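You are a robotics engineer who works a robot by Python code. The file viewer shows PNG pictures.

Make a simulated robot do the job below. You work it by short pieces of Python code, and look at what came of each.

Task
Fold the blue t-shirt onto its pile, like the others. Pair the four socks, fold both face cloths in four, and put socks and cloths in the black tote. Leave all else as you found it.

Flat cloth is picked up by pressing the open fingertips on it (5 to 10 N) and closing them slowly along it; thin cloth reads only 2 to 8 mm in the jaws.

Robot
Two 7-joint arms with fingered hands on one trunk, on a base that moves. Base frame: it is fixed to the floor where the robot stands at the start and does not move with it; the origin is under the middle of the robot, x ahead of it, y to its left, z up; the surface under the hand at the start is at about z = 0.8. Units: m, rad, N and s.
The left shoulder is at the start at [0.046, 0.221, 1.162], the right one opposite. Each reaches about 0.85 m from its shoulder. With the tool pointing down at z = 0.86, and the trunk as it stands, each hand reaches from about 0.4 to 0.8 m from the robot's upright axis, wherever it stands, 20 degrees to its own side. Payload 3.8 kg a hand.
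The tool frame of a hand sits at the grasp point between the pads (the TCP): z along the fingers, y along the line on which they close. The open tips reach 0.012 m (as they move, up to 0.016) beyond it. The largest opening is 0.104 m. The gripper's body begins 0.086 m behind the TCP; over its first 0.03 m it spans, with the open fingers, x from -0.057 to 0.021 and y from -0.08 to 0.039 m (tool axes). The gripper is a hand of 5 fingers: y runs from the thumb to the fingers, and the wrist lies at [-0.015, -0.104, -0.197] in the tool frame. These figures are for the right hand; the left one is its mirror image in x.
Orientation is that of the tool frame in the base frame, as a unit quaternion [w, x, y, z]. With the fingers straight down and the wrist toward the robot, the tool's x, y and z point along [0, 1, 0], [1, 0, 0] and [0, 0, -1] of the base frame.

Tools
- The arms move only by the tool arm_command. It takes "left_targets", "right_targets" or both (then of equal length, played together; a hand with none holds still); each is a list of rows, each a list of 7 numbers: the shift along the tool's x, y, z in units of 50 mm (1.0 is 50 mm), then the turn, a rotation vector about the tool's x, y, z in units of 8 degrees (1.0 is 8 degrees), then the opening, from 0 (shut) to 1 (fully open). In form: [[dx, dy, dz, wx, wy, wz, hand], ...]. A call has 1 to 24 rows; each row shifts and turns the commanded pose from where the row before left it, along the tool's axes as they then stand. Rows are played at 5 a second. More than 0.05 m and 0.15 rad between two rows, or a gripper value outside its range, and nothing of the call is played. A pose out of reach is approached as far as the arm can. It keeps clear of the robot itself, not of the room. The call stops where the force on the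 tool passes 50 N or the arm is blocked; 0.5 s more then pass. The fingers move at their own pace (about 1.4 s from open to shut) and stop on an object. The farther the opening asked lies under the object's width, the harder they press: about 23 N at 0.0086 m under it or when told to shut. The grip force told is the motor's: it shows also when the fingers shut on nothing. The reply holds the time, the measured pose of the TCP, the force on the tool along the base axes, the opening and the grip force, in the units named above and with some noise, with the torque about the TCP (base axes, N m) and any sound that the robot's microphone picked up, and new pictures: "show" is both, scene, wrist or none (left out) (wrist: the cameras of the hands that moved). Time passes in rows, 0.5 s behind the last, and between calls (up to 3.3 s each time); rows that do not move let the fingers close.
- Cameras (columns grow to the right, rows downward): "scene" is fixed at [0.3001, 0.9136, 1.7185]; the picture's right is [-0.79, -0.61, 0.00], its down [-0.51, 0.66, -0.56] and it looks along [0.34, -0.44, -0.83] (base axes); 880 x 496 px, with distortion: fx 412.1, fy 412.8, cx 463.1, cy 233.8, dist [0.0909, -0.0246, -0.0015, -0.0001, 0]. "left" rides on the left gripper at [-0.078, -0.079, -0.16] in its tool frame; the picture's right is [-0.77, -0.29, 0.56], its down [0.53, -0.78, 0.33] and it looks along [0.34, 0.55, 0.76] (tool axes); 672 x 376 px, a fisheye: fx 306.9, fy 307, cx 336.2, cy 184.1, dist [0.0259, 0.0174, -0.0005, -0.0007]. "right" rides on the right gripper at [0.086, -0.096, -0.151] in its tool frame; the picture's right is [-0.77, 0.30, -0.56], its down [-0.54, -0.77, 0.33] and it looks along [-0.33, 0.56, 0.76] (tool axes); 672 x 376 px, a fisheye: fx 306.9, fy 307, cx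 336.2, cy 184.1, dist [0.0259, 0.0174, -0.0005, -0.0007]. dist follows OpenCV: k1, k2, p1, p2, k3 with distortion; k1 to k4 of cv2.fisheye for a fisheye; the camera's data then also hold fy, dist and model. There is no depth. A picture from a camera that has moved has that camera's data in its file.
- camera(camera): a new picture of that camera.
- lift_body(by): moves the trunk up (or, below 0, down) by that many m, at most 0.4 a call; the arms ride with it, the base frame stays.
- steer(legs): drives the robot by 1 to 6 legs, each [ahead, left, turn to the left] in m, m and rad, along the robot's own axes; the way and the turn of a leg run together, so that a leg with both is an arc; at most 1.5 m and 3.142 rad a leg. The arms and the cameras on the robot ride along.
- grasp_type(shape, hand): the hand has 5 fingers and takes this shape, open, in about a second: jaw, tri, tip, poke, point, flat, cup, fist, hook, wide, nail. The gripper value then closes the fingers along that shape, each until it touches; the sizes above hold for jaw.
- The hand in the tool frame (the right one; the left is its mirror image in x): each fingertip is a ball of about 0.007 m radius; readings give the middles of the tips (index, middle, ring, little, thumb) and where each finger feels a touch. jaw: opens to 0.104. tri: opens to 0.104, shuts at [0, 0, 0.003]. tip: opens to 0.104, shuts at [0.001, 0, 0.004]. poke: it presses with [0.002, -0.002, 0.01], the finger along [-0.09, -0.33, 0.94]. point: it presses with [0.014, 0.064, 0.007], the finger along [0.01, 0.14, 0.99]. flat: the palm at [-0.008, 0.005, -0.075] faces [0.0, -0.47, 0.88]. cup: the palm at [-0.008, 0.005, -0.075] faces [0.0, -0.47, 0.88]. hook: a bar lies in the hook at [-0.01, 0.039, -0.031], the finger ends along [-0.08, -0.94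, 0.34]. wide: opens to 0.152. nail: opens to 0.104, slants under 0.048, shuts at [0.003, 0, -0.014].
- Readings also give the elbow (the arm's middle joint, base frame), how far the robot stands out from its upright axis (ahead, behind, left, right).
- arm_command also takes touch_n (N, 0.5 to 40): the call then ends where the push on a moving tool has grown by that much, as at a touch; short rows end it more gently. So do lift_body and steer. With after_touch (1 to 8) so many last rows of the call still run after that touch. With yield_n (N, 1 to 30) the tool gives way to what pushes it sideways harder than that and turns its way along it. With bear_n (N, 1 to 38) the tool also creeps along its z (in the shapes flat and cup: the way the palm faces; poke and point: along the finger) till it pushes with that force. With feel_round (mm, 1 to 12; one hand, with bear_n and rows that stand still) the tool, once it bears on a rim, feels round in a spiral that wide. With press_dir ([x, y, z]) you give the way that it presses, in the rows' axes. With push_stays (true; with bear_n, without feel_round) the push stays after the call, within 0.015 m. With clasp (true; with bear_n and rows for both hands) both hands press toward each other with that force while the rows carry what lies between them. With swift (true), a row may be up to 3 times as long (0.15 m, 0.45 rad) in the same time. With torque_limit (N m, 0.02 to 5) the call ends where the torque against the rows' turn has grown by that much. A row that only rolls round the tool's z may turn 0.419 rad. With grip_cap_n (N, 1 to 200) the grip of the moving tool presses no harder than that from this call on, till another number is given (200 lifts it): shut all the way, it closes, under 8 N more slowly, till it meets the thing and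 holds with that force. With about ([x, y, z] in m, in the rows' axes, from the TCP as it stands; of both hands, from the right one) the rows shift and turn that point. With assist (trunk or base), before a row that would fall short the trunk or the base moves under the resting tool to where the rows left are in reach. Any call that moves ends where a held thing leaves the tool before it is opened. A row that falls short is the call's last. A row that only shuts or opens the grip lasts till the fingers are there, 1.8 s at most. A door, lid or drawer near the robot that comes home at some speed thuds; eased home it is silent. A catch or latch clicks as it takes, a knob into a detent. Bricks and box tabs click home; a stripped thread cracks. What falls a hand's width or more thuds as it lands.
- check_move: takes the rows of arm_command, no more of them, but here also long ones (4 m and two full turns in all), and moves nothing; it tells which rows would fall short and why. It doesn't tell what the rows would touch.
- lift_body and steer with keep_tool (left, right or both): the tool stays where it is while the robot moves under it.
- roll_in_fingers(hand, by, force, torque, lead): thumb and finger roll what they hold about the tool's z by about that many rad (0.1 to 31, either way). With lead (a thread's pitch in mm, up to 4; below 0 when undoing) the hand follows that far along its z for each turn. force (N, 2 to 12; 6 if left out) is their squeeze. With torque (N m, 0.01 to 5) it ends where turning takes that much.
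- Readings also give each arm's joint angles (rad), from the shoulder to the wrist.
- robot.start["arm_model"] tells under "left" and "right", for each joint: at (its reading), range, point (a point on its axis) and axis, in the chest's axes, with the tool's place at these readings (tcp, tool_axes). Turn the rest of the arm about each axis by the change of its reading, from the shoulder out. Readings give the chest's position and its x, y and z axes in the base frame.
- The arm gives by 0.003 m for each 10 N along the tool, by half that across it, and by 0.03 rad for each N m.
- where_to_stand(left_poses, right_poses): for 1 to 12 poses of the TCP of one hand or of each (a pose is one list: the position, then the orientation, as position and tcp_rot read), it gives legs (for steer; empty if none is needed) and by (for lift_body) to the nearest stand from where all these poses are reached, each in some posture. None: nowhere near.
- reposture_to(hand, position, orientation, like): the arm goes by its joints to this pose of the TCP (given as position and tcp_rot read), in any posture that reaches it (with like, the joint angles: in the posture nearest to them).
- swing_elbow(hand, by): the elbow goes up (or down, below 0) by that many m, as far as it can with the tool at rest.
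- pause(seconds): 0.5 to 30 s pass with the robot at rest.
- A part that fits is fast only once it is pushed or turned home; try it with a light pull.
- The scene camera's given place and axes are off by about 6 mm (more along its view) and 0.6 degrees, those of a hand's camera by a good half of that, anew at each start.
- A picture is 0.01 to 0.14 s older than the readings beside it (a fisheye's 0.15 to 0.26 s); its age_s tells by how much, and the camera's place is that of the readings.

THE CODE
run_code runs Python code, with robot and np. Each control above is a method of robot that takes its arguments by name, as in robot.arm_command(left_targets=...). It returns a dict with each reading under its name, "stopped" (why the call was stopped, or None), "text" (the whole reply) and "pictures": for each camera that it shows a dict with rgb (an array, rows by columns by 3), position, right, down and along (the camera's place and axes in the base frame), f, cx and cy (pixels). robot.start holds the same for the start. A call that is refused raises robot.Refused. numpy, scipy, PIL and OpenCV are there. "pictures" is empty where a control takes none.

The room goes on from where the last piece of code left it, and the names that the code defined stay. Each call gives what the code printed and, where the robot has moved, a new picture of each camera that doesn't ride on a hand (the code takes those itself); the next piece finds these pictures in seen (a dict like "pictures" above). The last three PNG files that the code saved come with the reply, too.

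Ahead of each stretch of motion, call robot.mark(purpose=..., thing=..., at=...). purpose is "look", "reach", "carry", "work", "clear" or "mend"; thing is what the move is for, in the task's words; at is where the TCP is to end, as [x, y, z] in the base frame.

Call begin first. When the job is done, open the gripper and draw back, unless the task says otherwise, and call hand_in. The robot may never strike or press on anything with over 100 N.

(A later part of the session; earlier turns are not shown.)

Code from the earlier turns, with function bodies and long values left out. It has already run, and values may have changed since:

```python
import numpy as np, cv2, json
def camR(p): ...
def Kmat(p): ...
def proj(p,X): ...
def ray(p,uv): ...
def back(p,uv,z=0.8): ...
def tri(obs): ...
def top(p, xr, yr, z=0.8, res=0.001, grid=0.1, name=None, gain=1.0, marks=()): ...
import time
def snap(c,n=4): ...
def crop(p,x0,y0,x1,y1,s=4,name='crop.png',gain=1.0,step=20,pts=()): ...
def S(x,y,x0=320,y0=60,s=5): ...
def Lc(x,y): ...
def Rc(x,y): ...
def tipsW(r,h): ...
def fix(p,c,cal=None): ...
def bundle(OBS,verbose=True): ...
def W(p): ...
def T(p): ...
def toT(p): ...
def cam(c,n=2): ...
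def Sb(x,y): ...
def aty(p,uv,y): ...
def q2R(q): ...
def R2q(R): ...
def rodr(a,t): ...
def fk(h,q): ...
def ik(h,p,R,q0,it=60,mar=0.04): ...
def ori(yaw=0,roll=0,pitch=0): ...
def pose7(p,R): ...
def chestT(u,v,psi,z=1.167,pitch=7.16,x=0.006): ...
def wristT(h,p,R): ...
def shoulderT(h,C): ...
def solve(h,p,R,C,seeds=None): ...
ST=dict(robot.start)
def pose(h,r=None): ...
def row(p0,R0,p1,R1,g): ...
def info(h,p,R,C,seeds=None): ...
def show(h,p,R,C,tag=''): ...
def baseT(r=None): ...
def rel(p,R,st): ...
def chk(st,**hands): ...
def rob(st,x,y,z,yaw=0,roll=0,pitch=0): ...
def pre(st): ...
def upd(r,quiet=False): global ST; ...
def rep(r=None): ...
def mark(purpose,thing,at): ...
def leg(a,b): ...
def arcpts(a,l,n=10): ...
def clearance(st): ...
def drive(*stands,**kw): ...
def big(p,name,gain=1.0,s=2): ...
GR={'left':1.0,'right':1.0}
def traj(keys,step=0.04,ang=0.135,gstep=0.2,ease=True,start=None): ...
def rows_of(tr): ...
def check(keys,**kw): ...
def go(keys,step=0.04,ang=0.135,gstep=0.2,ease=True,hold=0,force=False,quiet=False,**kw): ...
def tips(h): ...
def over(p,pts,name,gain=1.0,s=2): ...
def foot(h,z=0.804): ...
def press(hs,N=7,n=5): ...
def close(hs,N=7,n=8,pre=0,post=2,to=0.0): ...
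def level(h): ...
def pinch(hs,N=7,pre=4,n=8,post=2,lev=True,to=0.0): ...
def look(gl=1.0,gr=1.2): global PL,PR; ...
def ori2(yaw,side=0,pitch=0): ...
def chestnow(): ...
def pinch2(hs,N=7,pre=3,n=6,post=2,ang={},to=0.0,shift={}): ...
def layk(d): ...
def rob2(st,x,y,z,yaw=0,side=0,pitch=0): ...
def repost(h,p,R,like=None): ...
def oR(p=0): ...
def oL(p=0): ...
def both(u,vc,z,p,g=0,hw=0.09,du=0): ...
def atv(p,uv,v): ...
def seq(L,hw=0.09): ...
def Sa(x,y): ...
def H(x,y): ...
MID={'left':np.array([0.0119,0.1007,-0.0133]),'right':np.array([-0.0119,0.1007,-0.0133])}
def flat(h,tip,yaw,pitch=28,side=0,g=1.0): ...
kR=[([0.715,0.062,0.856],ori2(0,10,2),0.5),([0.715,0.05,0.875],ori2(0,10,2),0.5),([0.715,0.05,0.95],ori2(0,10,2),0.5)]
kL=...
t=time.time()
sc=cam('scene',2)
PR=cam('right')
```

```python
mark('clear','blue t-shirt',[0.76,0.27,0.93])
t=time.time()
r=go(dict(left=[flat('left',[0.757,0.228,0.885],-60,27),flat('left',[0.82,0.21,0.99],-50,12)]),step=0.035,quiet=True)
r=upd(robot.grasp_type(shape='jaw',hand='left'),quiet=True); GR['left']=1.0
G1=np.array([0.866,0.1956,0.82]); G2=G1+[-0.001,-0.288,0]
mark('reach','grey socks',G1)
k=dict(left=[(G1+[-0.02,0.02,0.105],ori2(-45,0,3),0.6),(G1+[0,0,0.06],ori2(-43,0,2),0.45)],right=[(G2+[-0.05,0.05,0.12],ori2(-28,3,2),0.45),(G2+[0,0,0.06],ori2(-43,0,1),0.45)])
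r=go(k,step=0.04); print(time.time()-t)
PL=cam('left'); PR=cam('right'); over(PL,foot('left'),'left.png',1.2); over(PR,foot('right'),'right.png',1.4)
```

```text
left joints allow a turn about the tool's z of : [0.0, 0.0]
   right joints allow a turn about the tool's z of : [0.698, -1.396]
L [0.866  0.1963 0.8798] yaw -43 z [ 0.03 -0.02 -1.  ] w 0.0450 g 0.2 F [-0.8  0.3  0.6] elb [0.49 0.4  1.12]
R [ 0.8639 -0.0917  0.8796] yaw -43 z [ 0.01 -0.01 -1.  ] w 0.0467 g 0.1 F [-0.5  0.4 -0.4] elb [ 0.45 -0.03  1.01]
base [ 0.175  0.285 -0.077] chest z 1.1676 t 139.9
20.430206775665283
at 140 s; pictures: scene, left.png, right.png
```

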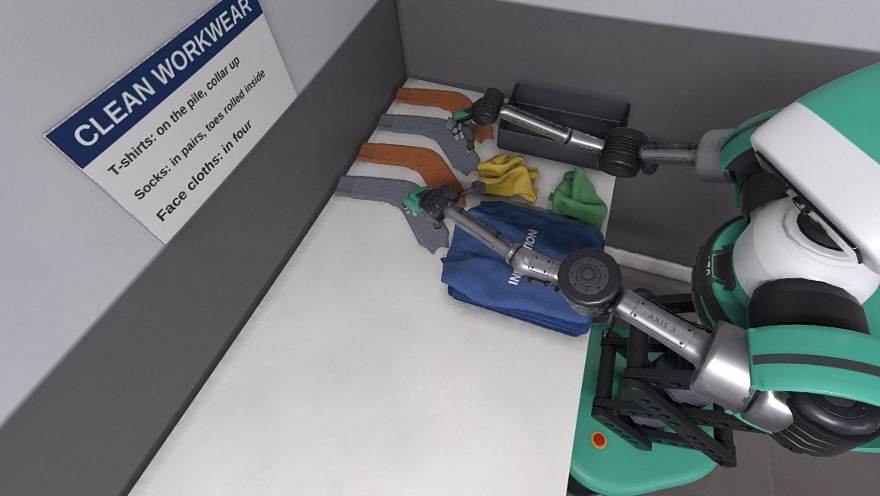

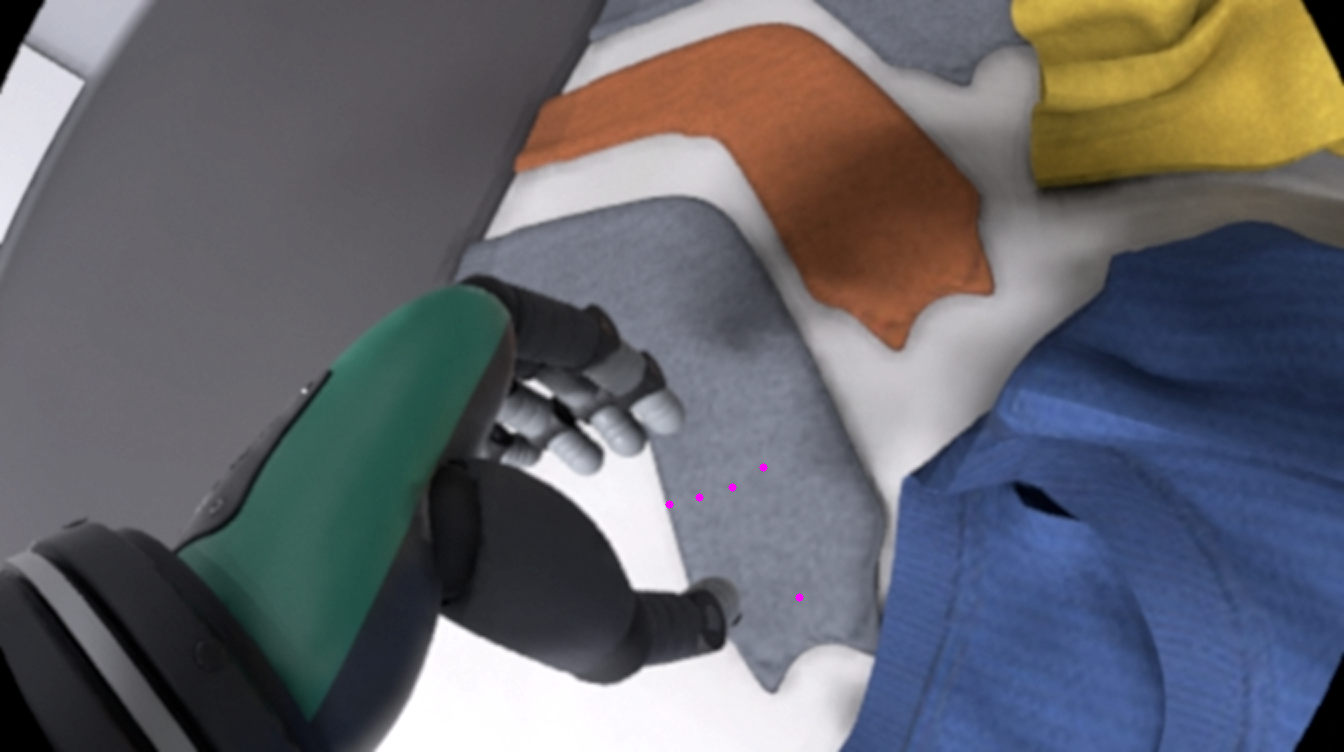

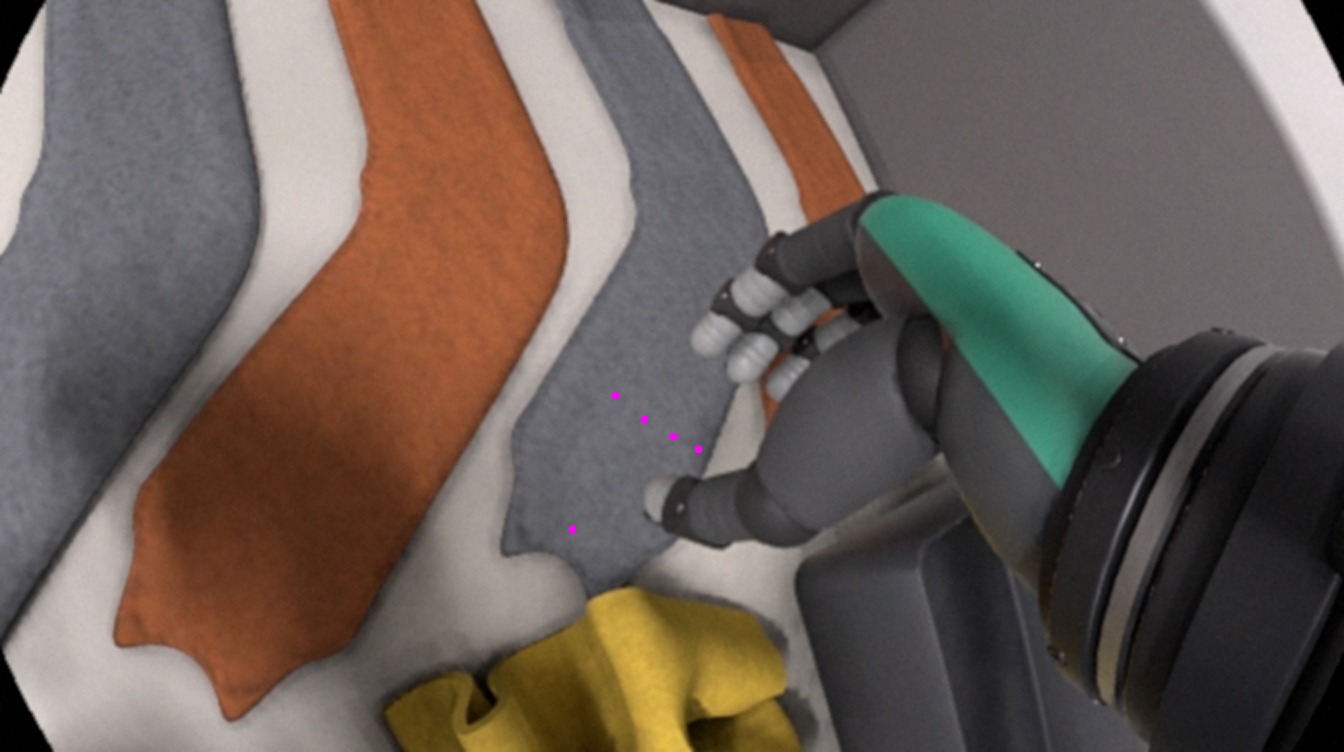

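```python
mark('reach','grey socks',G1)
t=time.time()
r=drive((0.212,0.275,0),keep_tool='both')
k=dict(left=[(G1+[0,0,0.0],ori2(-43,0,2),0.45)],right=[(G2+[0,0,-0.001],ori2(-43,0,1),0.45)])
r=go(k,step=0.025,quiet=True)
if r is not None:
    mark('work','grey socks',G1)
    r=pinch2(['left','right'],N=7,pre=5,n=6); print(time.time()-t)
look(1.2,1.4)
```

```text
cut short : leg 1
L [0.8663 0.1961 0.8799] yaw -43 z [ 0.03 -0.02 -1.  ] w 0.0470 g 0.0 F [-1.   0.4  0.3] elb [0.5  0.43 1.11]
R [ 0.8642 -0.0924  0.8792] yaw -43 z [ 0.01 -0.01 -1.  ] w 0.0467 g 0.0 F [-0.3 -0.1 -0.6] elb [ 0.45 -0.04  1.01]
base [ 0.175  0.284 -0.019] chest z 1.1677 t 142.0
NOT MOVED: 3 left hand would fall short: row 2, 3 (row 2: the arm is stretched; short by 0.01 m and 0.0 rad; the last pose is in reach with the trunk moved by -0.15 m; with assist the robot looks for a place from which the rows are in reach)
at 142 s; pictures: scene, left.png, right.png
```

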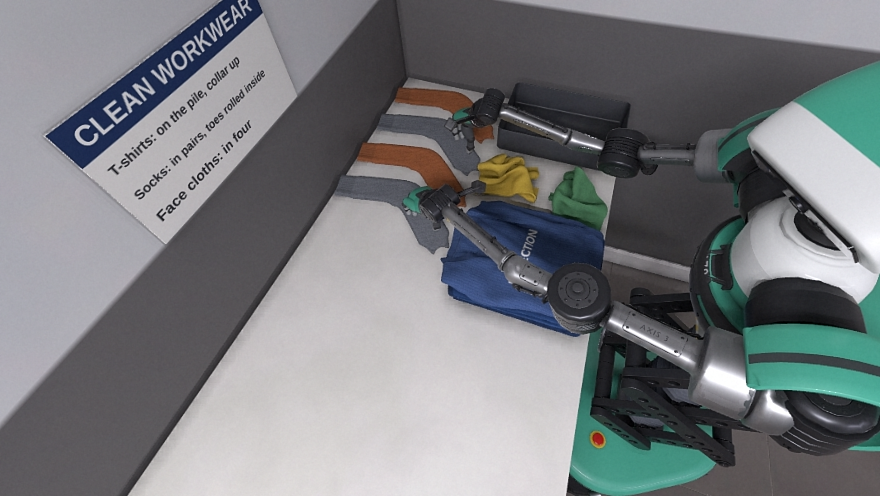

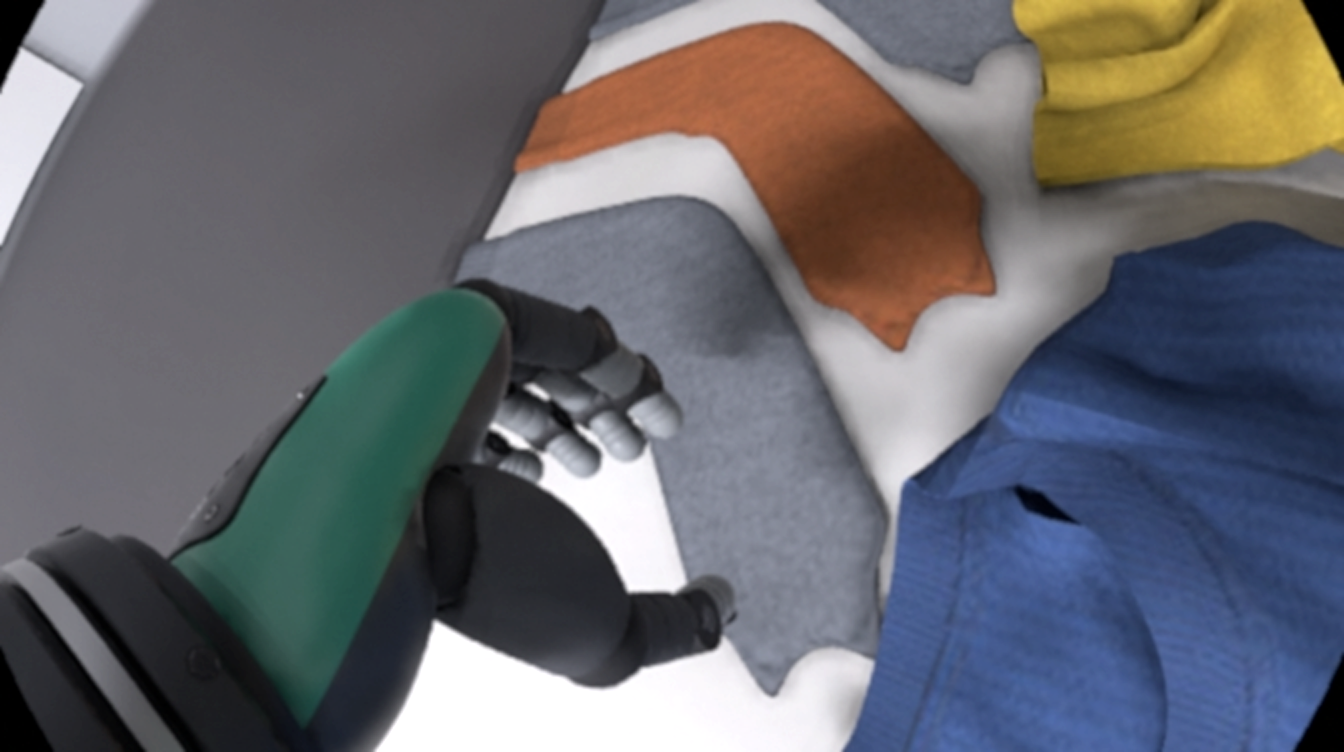

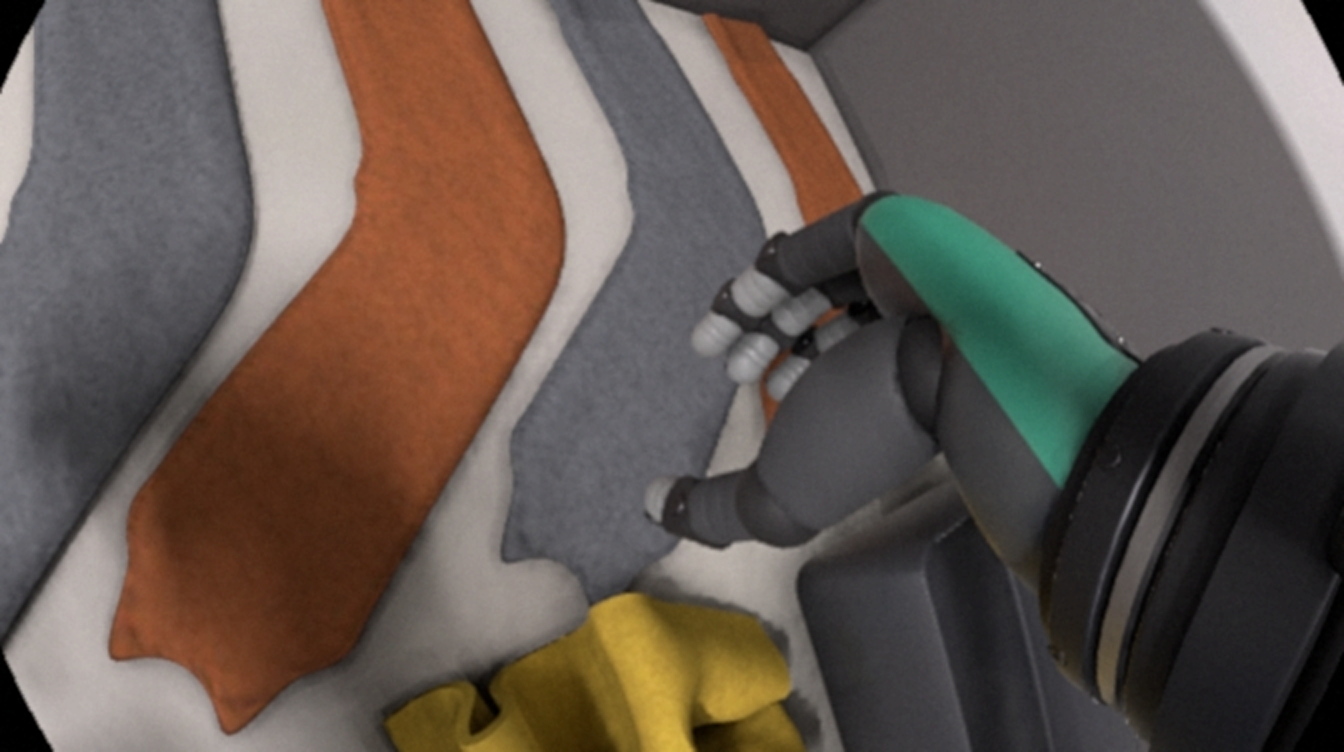

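```python
t=time.time()
r=drive((0.21,0.278,0))
r=go(k,step=0.025,quiet=True)
if r is not None:
    mark('work','grey socks',G1)
    r=pinch2(['left','right'],N=7,pre=5,n=6); print(time.time()-t)
look(1.2,1.4)
```

```text
L [0.9011 0.1901 0.8802] yaw -43 z [ 0.03 -0.02 -1.  ] w 0.0470 g 0.0 F [-1.2  0.1  0.2] elb [0.54 0.42 1.11]
R [ 0.8993 -0.0986  0.8794] yaw -43 z [ 0.01 -0.01 -1.  ] w 0.0467 g 0.1 F [-0.2  0.4 -0.2] elb [ 0.49 -0.04  1.01]
base [ 0.211  0.279 -0.019] chest z 1.1677 t 143.6
   left_mean force : [-0.6, -0.18, 5.89]
   right_mean force : [-0.08, -0.2, 5.85]
   left joints allow a turn about the tool's z of : [0.175, -1.222]
   right joints allow a turn about the tool's z of : [0.873, -1.571]
L [0.8659 0.1956 0.8173] yaw -43 z [ 0.03 -0.03 -1.  ] w 0.0077 g 22.9 F [-0.7  1.2  7.7] elb [0.54 0.48 1.07]
R [ 0.8662 -0.0914  0.8147] yaw -43 z [ 0.03 -0.01 -1.  ] w 0.0062 g 22.9 F [0.8 1.2 7.4] elb [ 0.45 -0.05  0.97]
base [0.21  0.279 0.095] chest z 1.1676 t 149.0
46.42014741897583
at 149 s; pictures: scene, left.png, right.png
```

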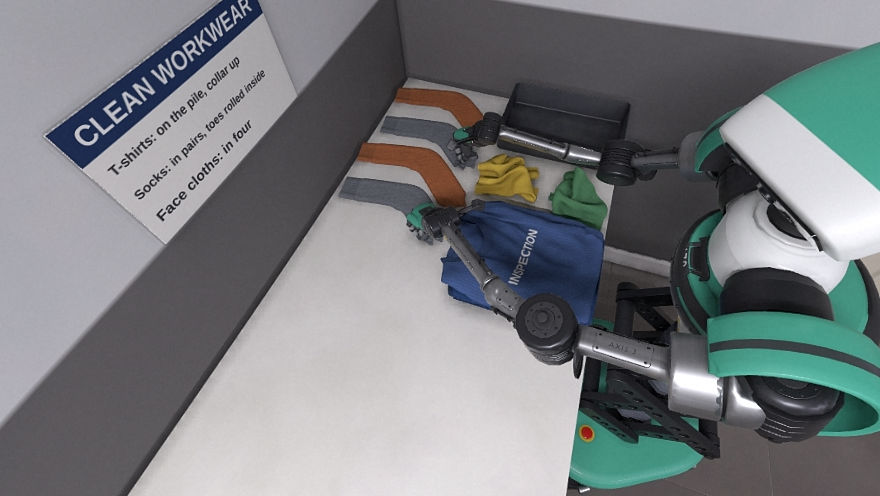

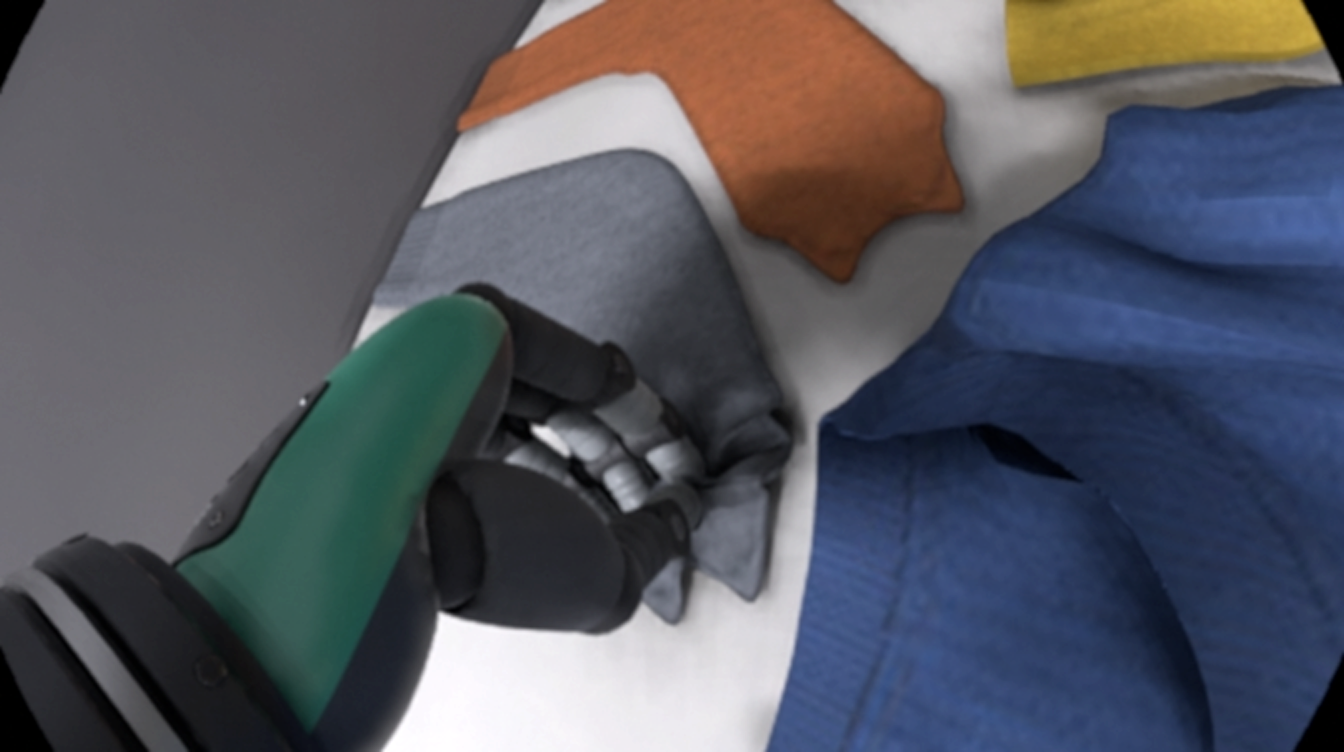

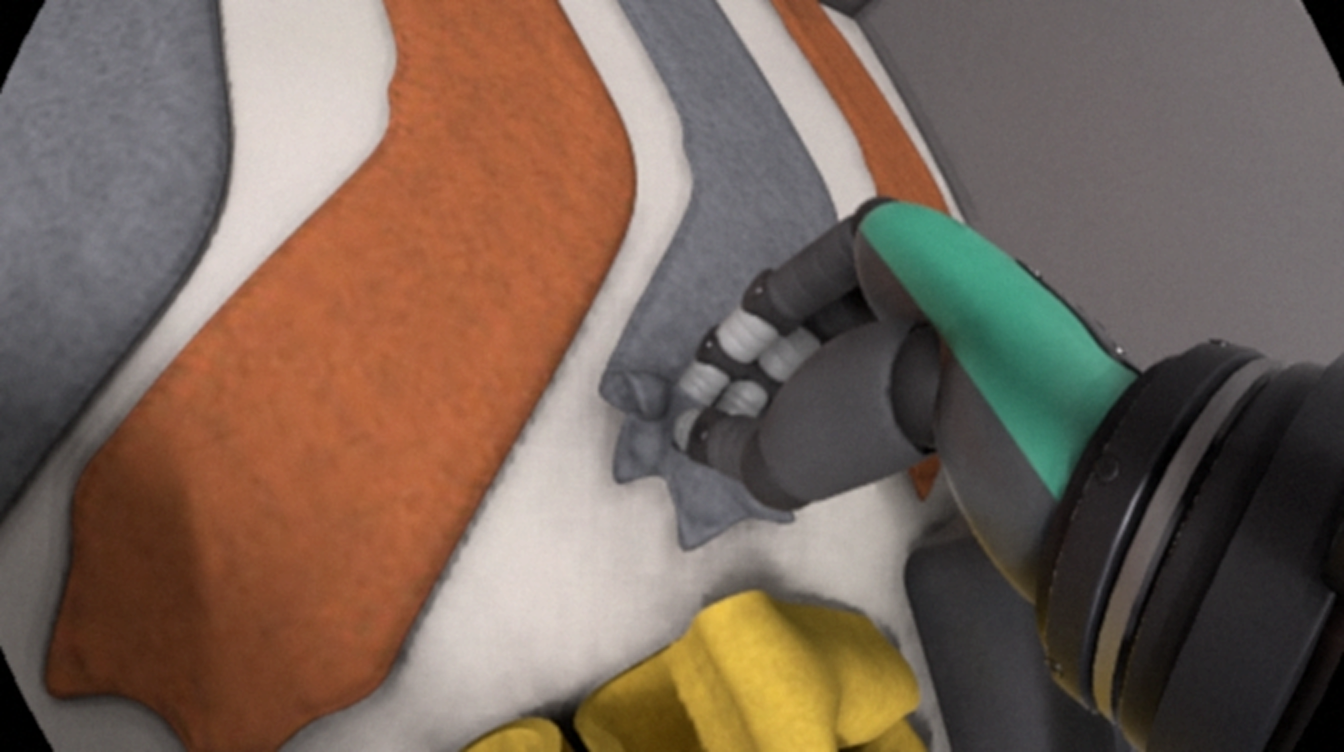

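```python
k=dict(left=[(G1+[0.005,-0.005,0.08],ori2(-43,0,8),0),([0.91,0.165,1.05],ori2(-38,0,25),0),([0.95,0.17,1.22],ori2(-25,0,42),0)],
       right=[(G2+[0.005,-0.008,0.08],ori2(-43,0,8),0),([0.91,-0.145,1.05],ori2(-38,0,25),0),([0.95,-0.15,1.22],ori2(-25,0,42),0)])
mark('carry','grey socks',[0.95,0.17,1.22])
t=time.time(); r=go(k,step=0.035); print(time.time()-t)
look(1.2,1.4); sc=cam('scene',2); crop(sc,300,0,560,260,5,'a.png',1.4);
```

```text
left joints allow a turn about the tool's z of : [0.175, -1.047]
   right joints allow a turn about the tool's z of : [1.222, -1.396]
L [0.9511 0.1671 1.2148] yaw -25 z [ 0.61 -0.28 -0.74] w 0.0035 g 23.6 F [-0.5 -0.3  0.2] elb [0.55 0.5  1.2 ]
R [ 0.9544 -0.152   1.2123] yaw -25 z [ 0.6  -0.29 -0.75] w 0.0056 g 23.1 F [-0.2  0.3 -0.7] elb [ 0.5  -0.09  1.09]
base [ 0.21   0.279 -0.019] chest z 1.1682 t 152.5
29.800387859344482
at 154 s; pictures: scene, left.png, right.png, a.png
```

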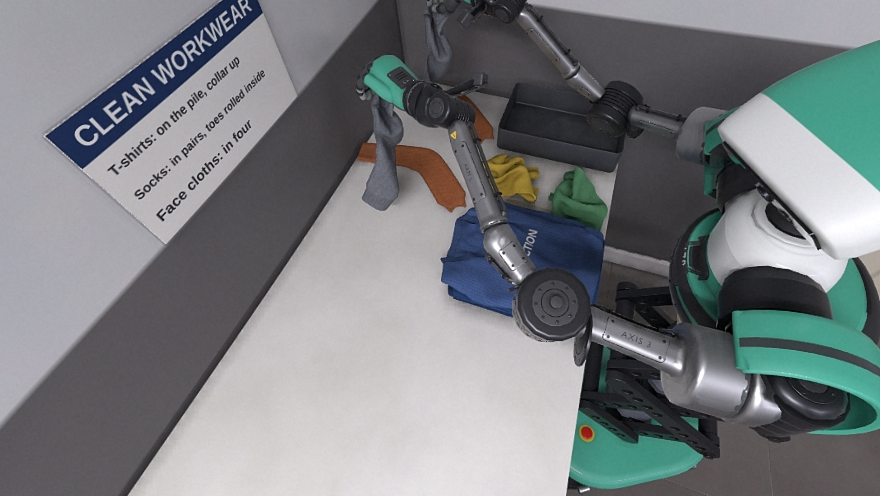

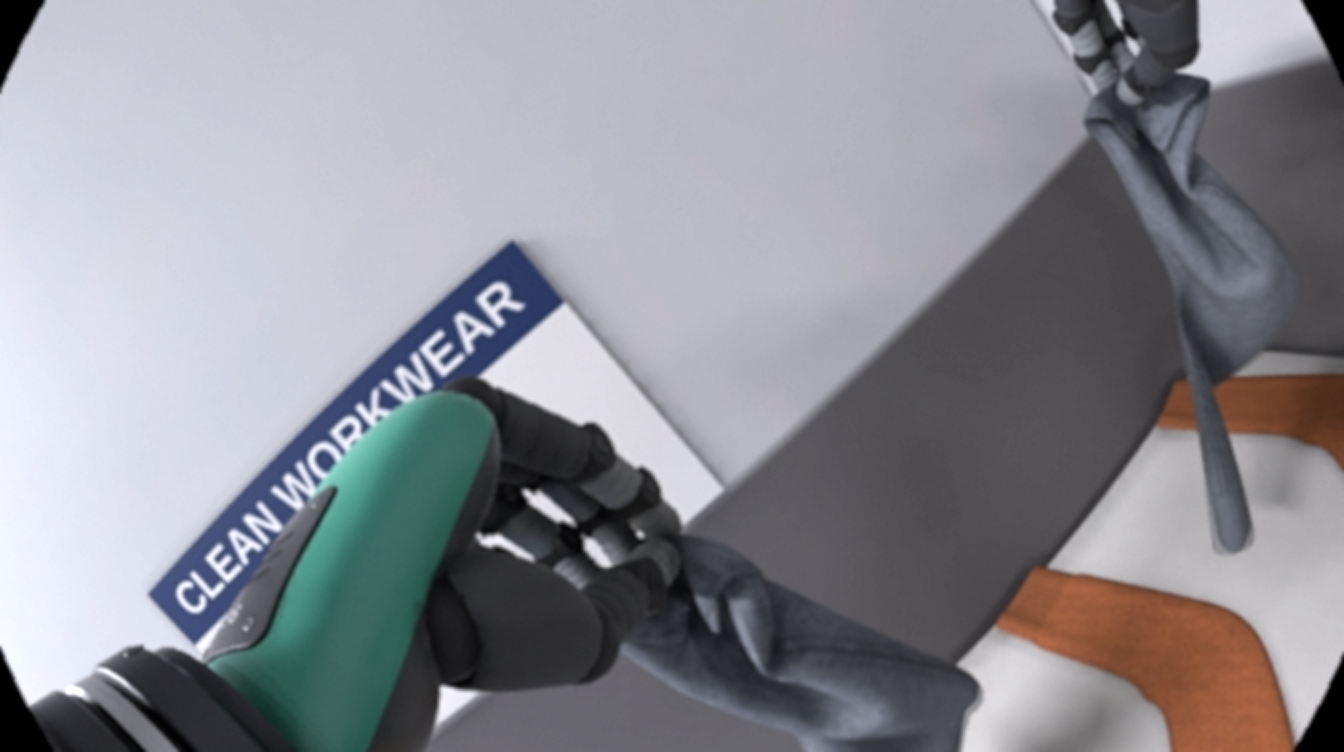

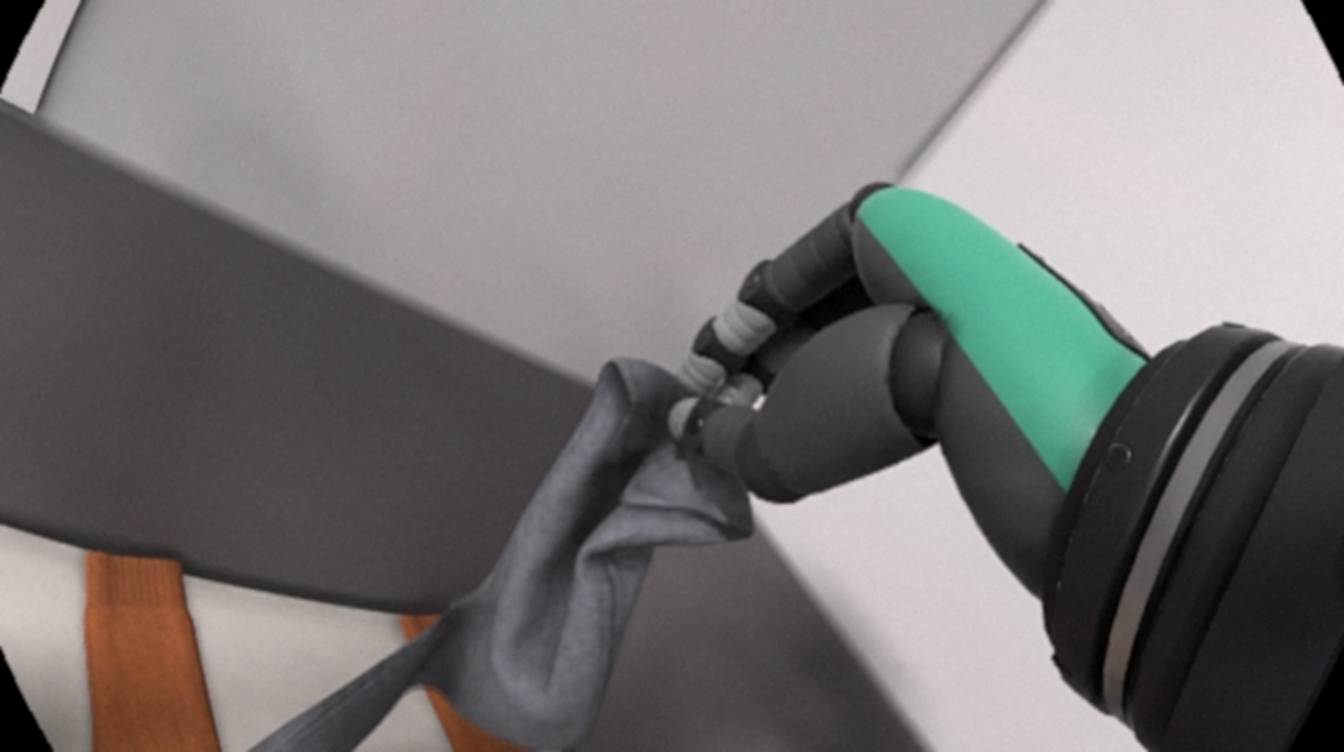

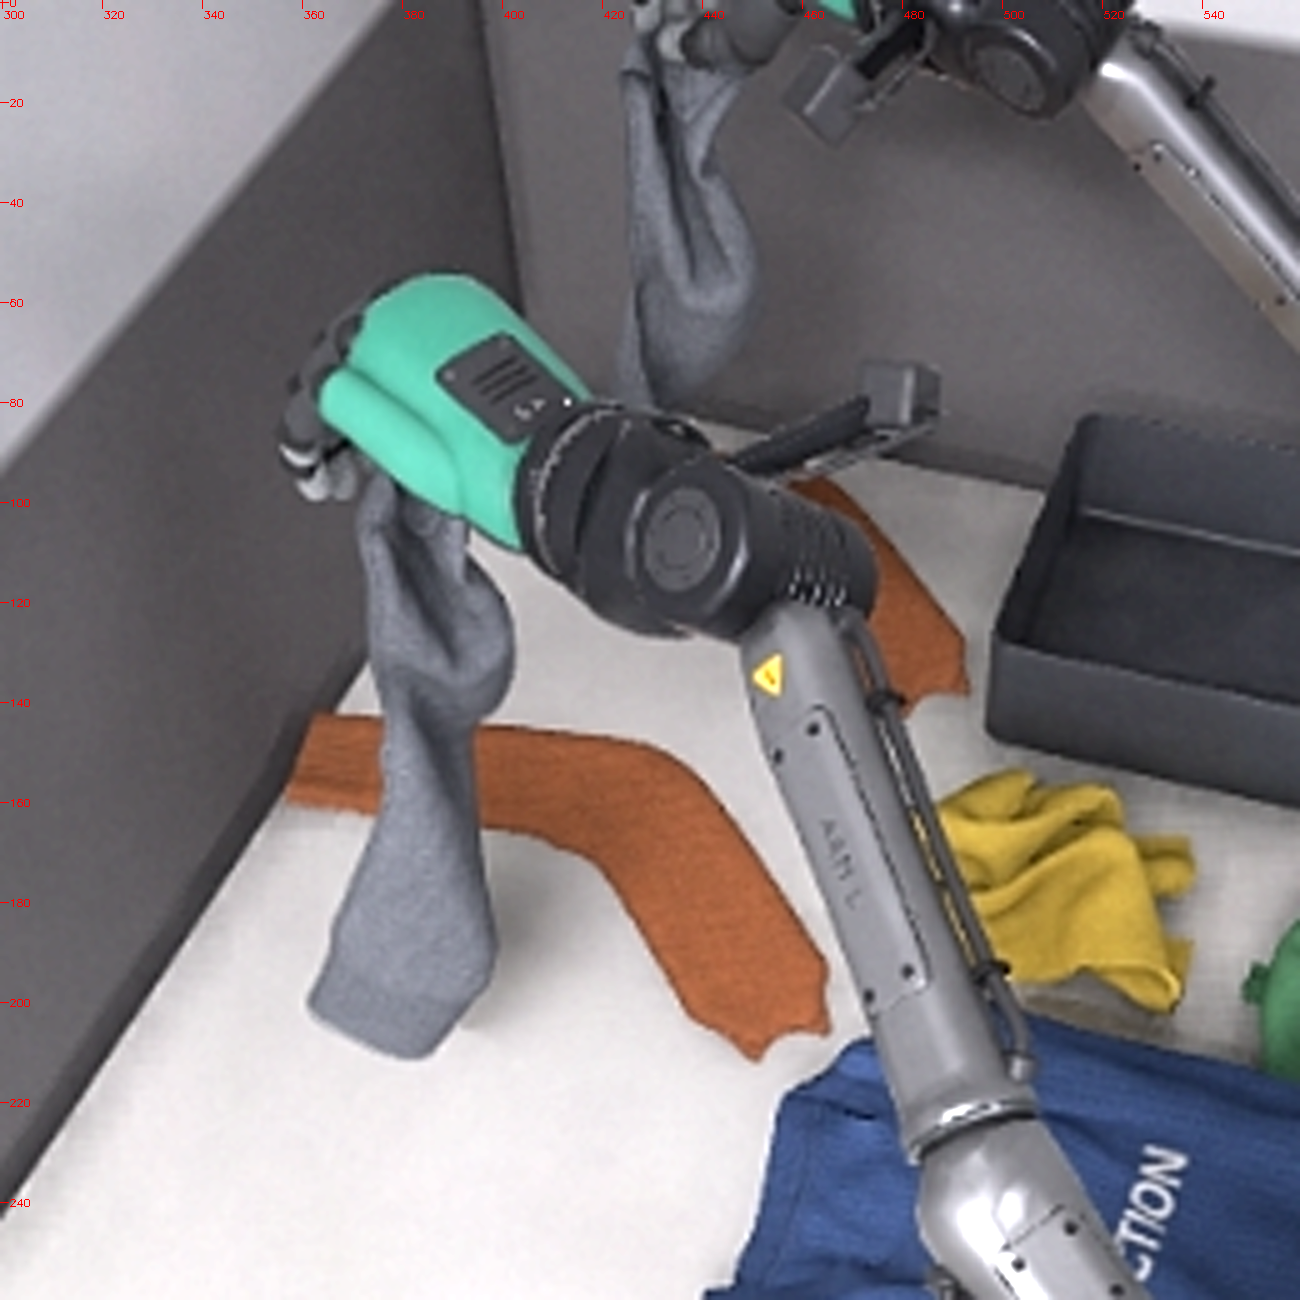

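```python
mark('carry','grey socks',[0.95,0.44,1.22])
t=time.time(); r=drive((0.21,0.55,0))
def laypath(dv=0.0,du=0.0,dz=0.0):
    L=[(0.955,0.60,1.205,-24,42),(0.945,0.61,1.16,-22,42),(0.87,0.58,1.115,-20,40),(0.765,0.535,1.035,-22,36),(0.685,0.535,0.96,-25,30),(0.625,0.572,0.89,-26,22),(0.578,0.601,0.832,-26,12)]
    return [([u+du,v+dv,z+dz],ori2(y,0,p),0) for u,v,z,y,p in L]
pa=laypath(); print(check(dict(left=pa)))
mark('carry','grey socks',pa[3][0])
r=go(dict(left=pa[:3]),step=0.03); print(time.time()-t)
PR=cam('right'); big(PR,'right.png',1.4); sc=cam('scene',2); crop(sc,200,180,480,440,5,'a.png',1.2);
```

```text
L [0.9516 0.4334 1.2141] yaw -26 z [ 0.6  -0.28 -0.75] w 0.0035 g 23.2 F [-0.2 -0.   0.4] elb [0.55 0.77 1.2 ]
R [0.9512 0.1141 1.2122] yaw -26 z [ 0.59 -0.29 -0.75] w 0.0056 g 23.4 F [-0.3  0.1 -0.9] elb [0.5  0.18 1.09]
base [ 0.213  0.551 -0.707] chest z 1.1681 t 156.2
(20, 'every row is in reach')
   left joints allow a turn about the tool's z of : [0.524, -2.618]
L [0.87   0.5799 1.115 ] yaw -20 z [ 0.6  -0.22 -0.77] w 0.0035 g 22.3 F [-0.3  0.1  0.2] elb [0.5  0.93 1.12]
R [0.951  0.1144 1.2124] yaw -26 z [ 0.59 -0.29 -0.75] w 0.0056 g 22.6 F [ 0.2 -0.1 -1. ] elb [0.5  0.18 1.09]
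base [ 0.213  0.55  -0.707] chest z 1.1681 t 159.2
36.818920850753784
at 160 s; pictures: scene, right.png, a.png
```

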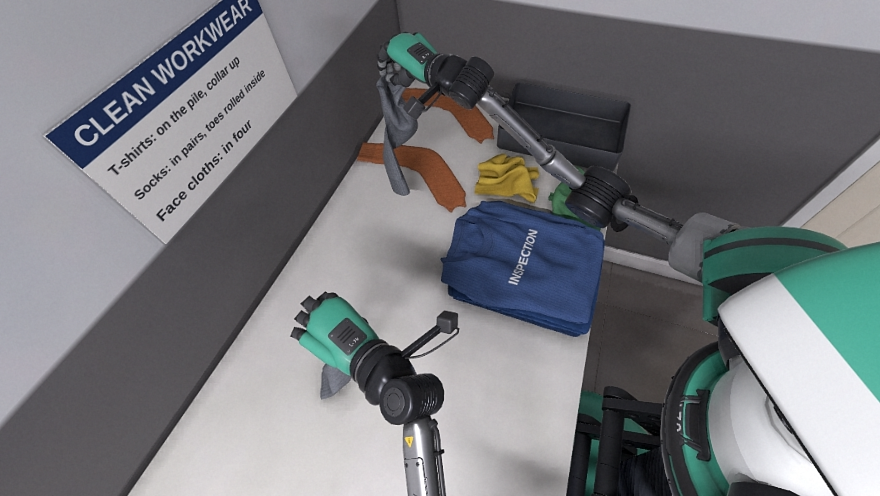

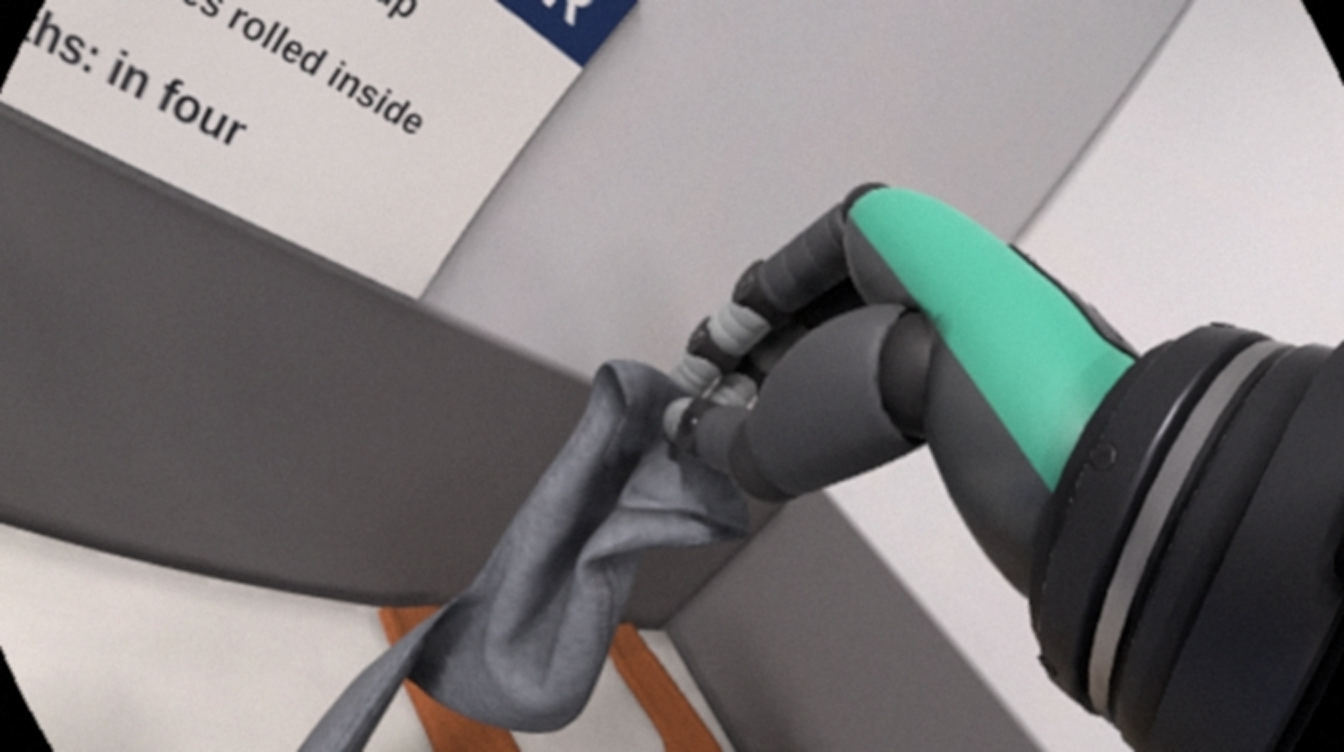

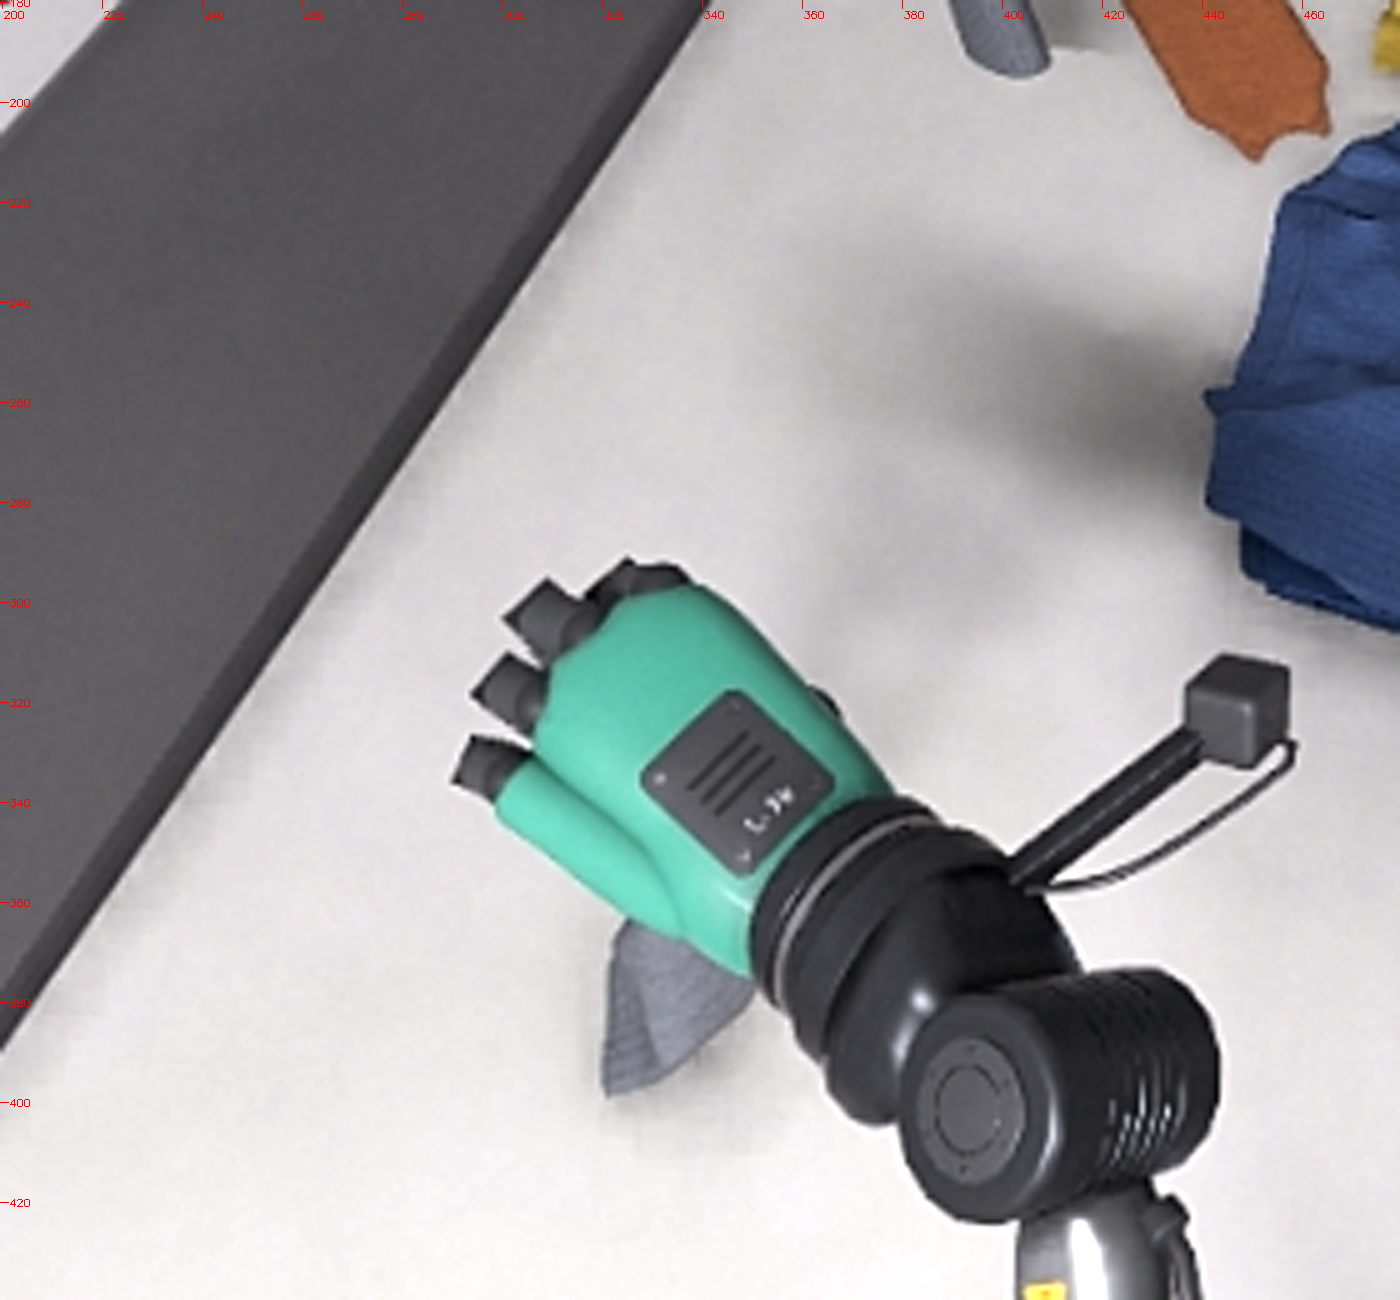

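```python
import inspect
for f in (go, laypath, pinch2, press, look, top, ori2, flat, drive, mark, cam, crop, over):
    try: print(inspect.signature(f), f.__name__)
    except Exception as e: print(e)
rep()
PS=cam('scene',3)
look(1,1)
crop(PS,180,250,520,496,3,'sc.png',1.0)
print(pa)
```

```text
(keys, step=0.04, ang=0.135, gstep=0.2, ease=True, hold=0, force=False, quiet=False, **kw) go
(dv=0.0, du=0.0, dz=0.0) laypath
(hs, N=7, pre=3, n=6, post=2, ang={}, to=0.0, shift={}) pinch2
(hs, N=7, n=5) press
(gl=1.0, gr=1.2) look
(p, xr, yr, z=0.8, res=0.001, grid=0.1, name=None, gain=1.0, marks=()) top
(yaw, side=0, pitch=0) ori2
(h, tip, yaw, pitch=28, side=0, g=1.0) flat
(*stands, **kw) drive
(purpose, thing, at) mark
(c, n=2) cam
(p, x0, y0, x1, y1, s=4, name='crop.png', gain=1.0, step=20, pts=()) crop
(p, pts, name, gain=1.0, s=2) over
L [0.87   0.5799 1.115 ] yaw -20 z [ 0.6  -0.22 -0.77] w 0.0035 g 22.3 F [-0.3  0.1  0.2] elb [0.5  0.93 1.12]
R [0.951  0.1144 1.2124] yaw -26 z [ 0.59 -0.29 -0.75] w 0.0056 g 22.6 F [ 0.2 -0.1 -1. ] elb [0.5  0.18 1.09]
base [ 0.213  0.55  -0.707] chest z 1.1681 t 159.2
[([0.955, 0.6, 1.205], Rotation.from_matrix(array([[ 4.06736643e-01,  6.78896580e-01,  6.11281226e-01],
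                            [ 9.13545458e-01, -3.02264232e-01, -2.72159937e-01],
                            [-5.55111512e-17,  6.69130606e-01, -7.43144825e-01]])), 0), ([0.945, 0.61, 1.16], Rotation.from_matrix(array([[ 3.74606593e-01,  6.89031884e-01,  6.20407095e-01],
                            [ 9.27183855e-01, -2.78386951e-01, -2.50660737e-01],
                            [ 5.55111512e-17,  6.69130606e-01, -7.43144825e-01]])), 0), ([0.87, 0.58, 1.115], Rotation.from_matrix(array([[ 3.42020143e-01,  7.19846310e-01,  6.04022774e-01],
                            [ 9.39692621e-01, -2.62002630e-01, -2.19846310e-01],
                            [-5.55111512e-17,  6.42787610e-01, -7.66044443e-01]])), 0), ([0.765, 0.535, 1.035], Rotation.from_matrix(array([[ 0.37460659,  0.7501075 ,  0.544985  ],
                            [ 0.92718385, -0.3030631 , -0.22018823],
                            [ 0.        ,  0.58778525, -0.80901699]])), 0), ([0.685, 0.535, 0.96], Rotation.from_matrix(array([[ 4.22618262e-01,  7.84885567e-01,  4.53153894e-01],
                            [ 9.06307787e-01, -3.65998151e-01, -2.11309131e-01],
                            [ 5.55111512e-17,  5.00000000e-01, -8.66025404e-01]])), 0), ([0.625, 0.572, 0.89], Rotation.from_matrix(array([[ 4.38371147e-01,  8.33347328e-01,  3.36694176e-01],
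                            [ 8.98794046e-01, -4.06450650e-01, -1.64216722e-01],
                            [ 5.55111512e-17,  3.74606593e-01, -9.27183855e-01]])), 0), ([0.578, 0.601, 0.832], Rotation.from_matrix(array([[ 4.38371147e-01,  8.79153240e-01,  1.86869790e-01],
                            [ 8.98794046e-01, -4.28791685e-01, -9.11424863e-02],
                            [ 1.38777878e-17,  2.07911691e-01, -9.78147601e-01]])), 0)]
at 160 s; pictures: left.png, right.png, sc.png
```

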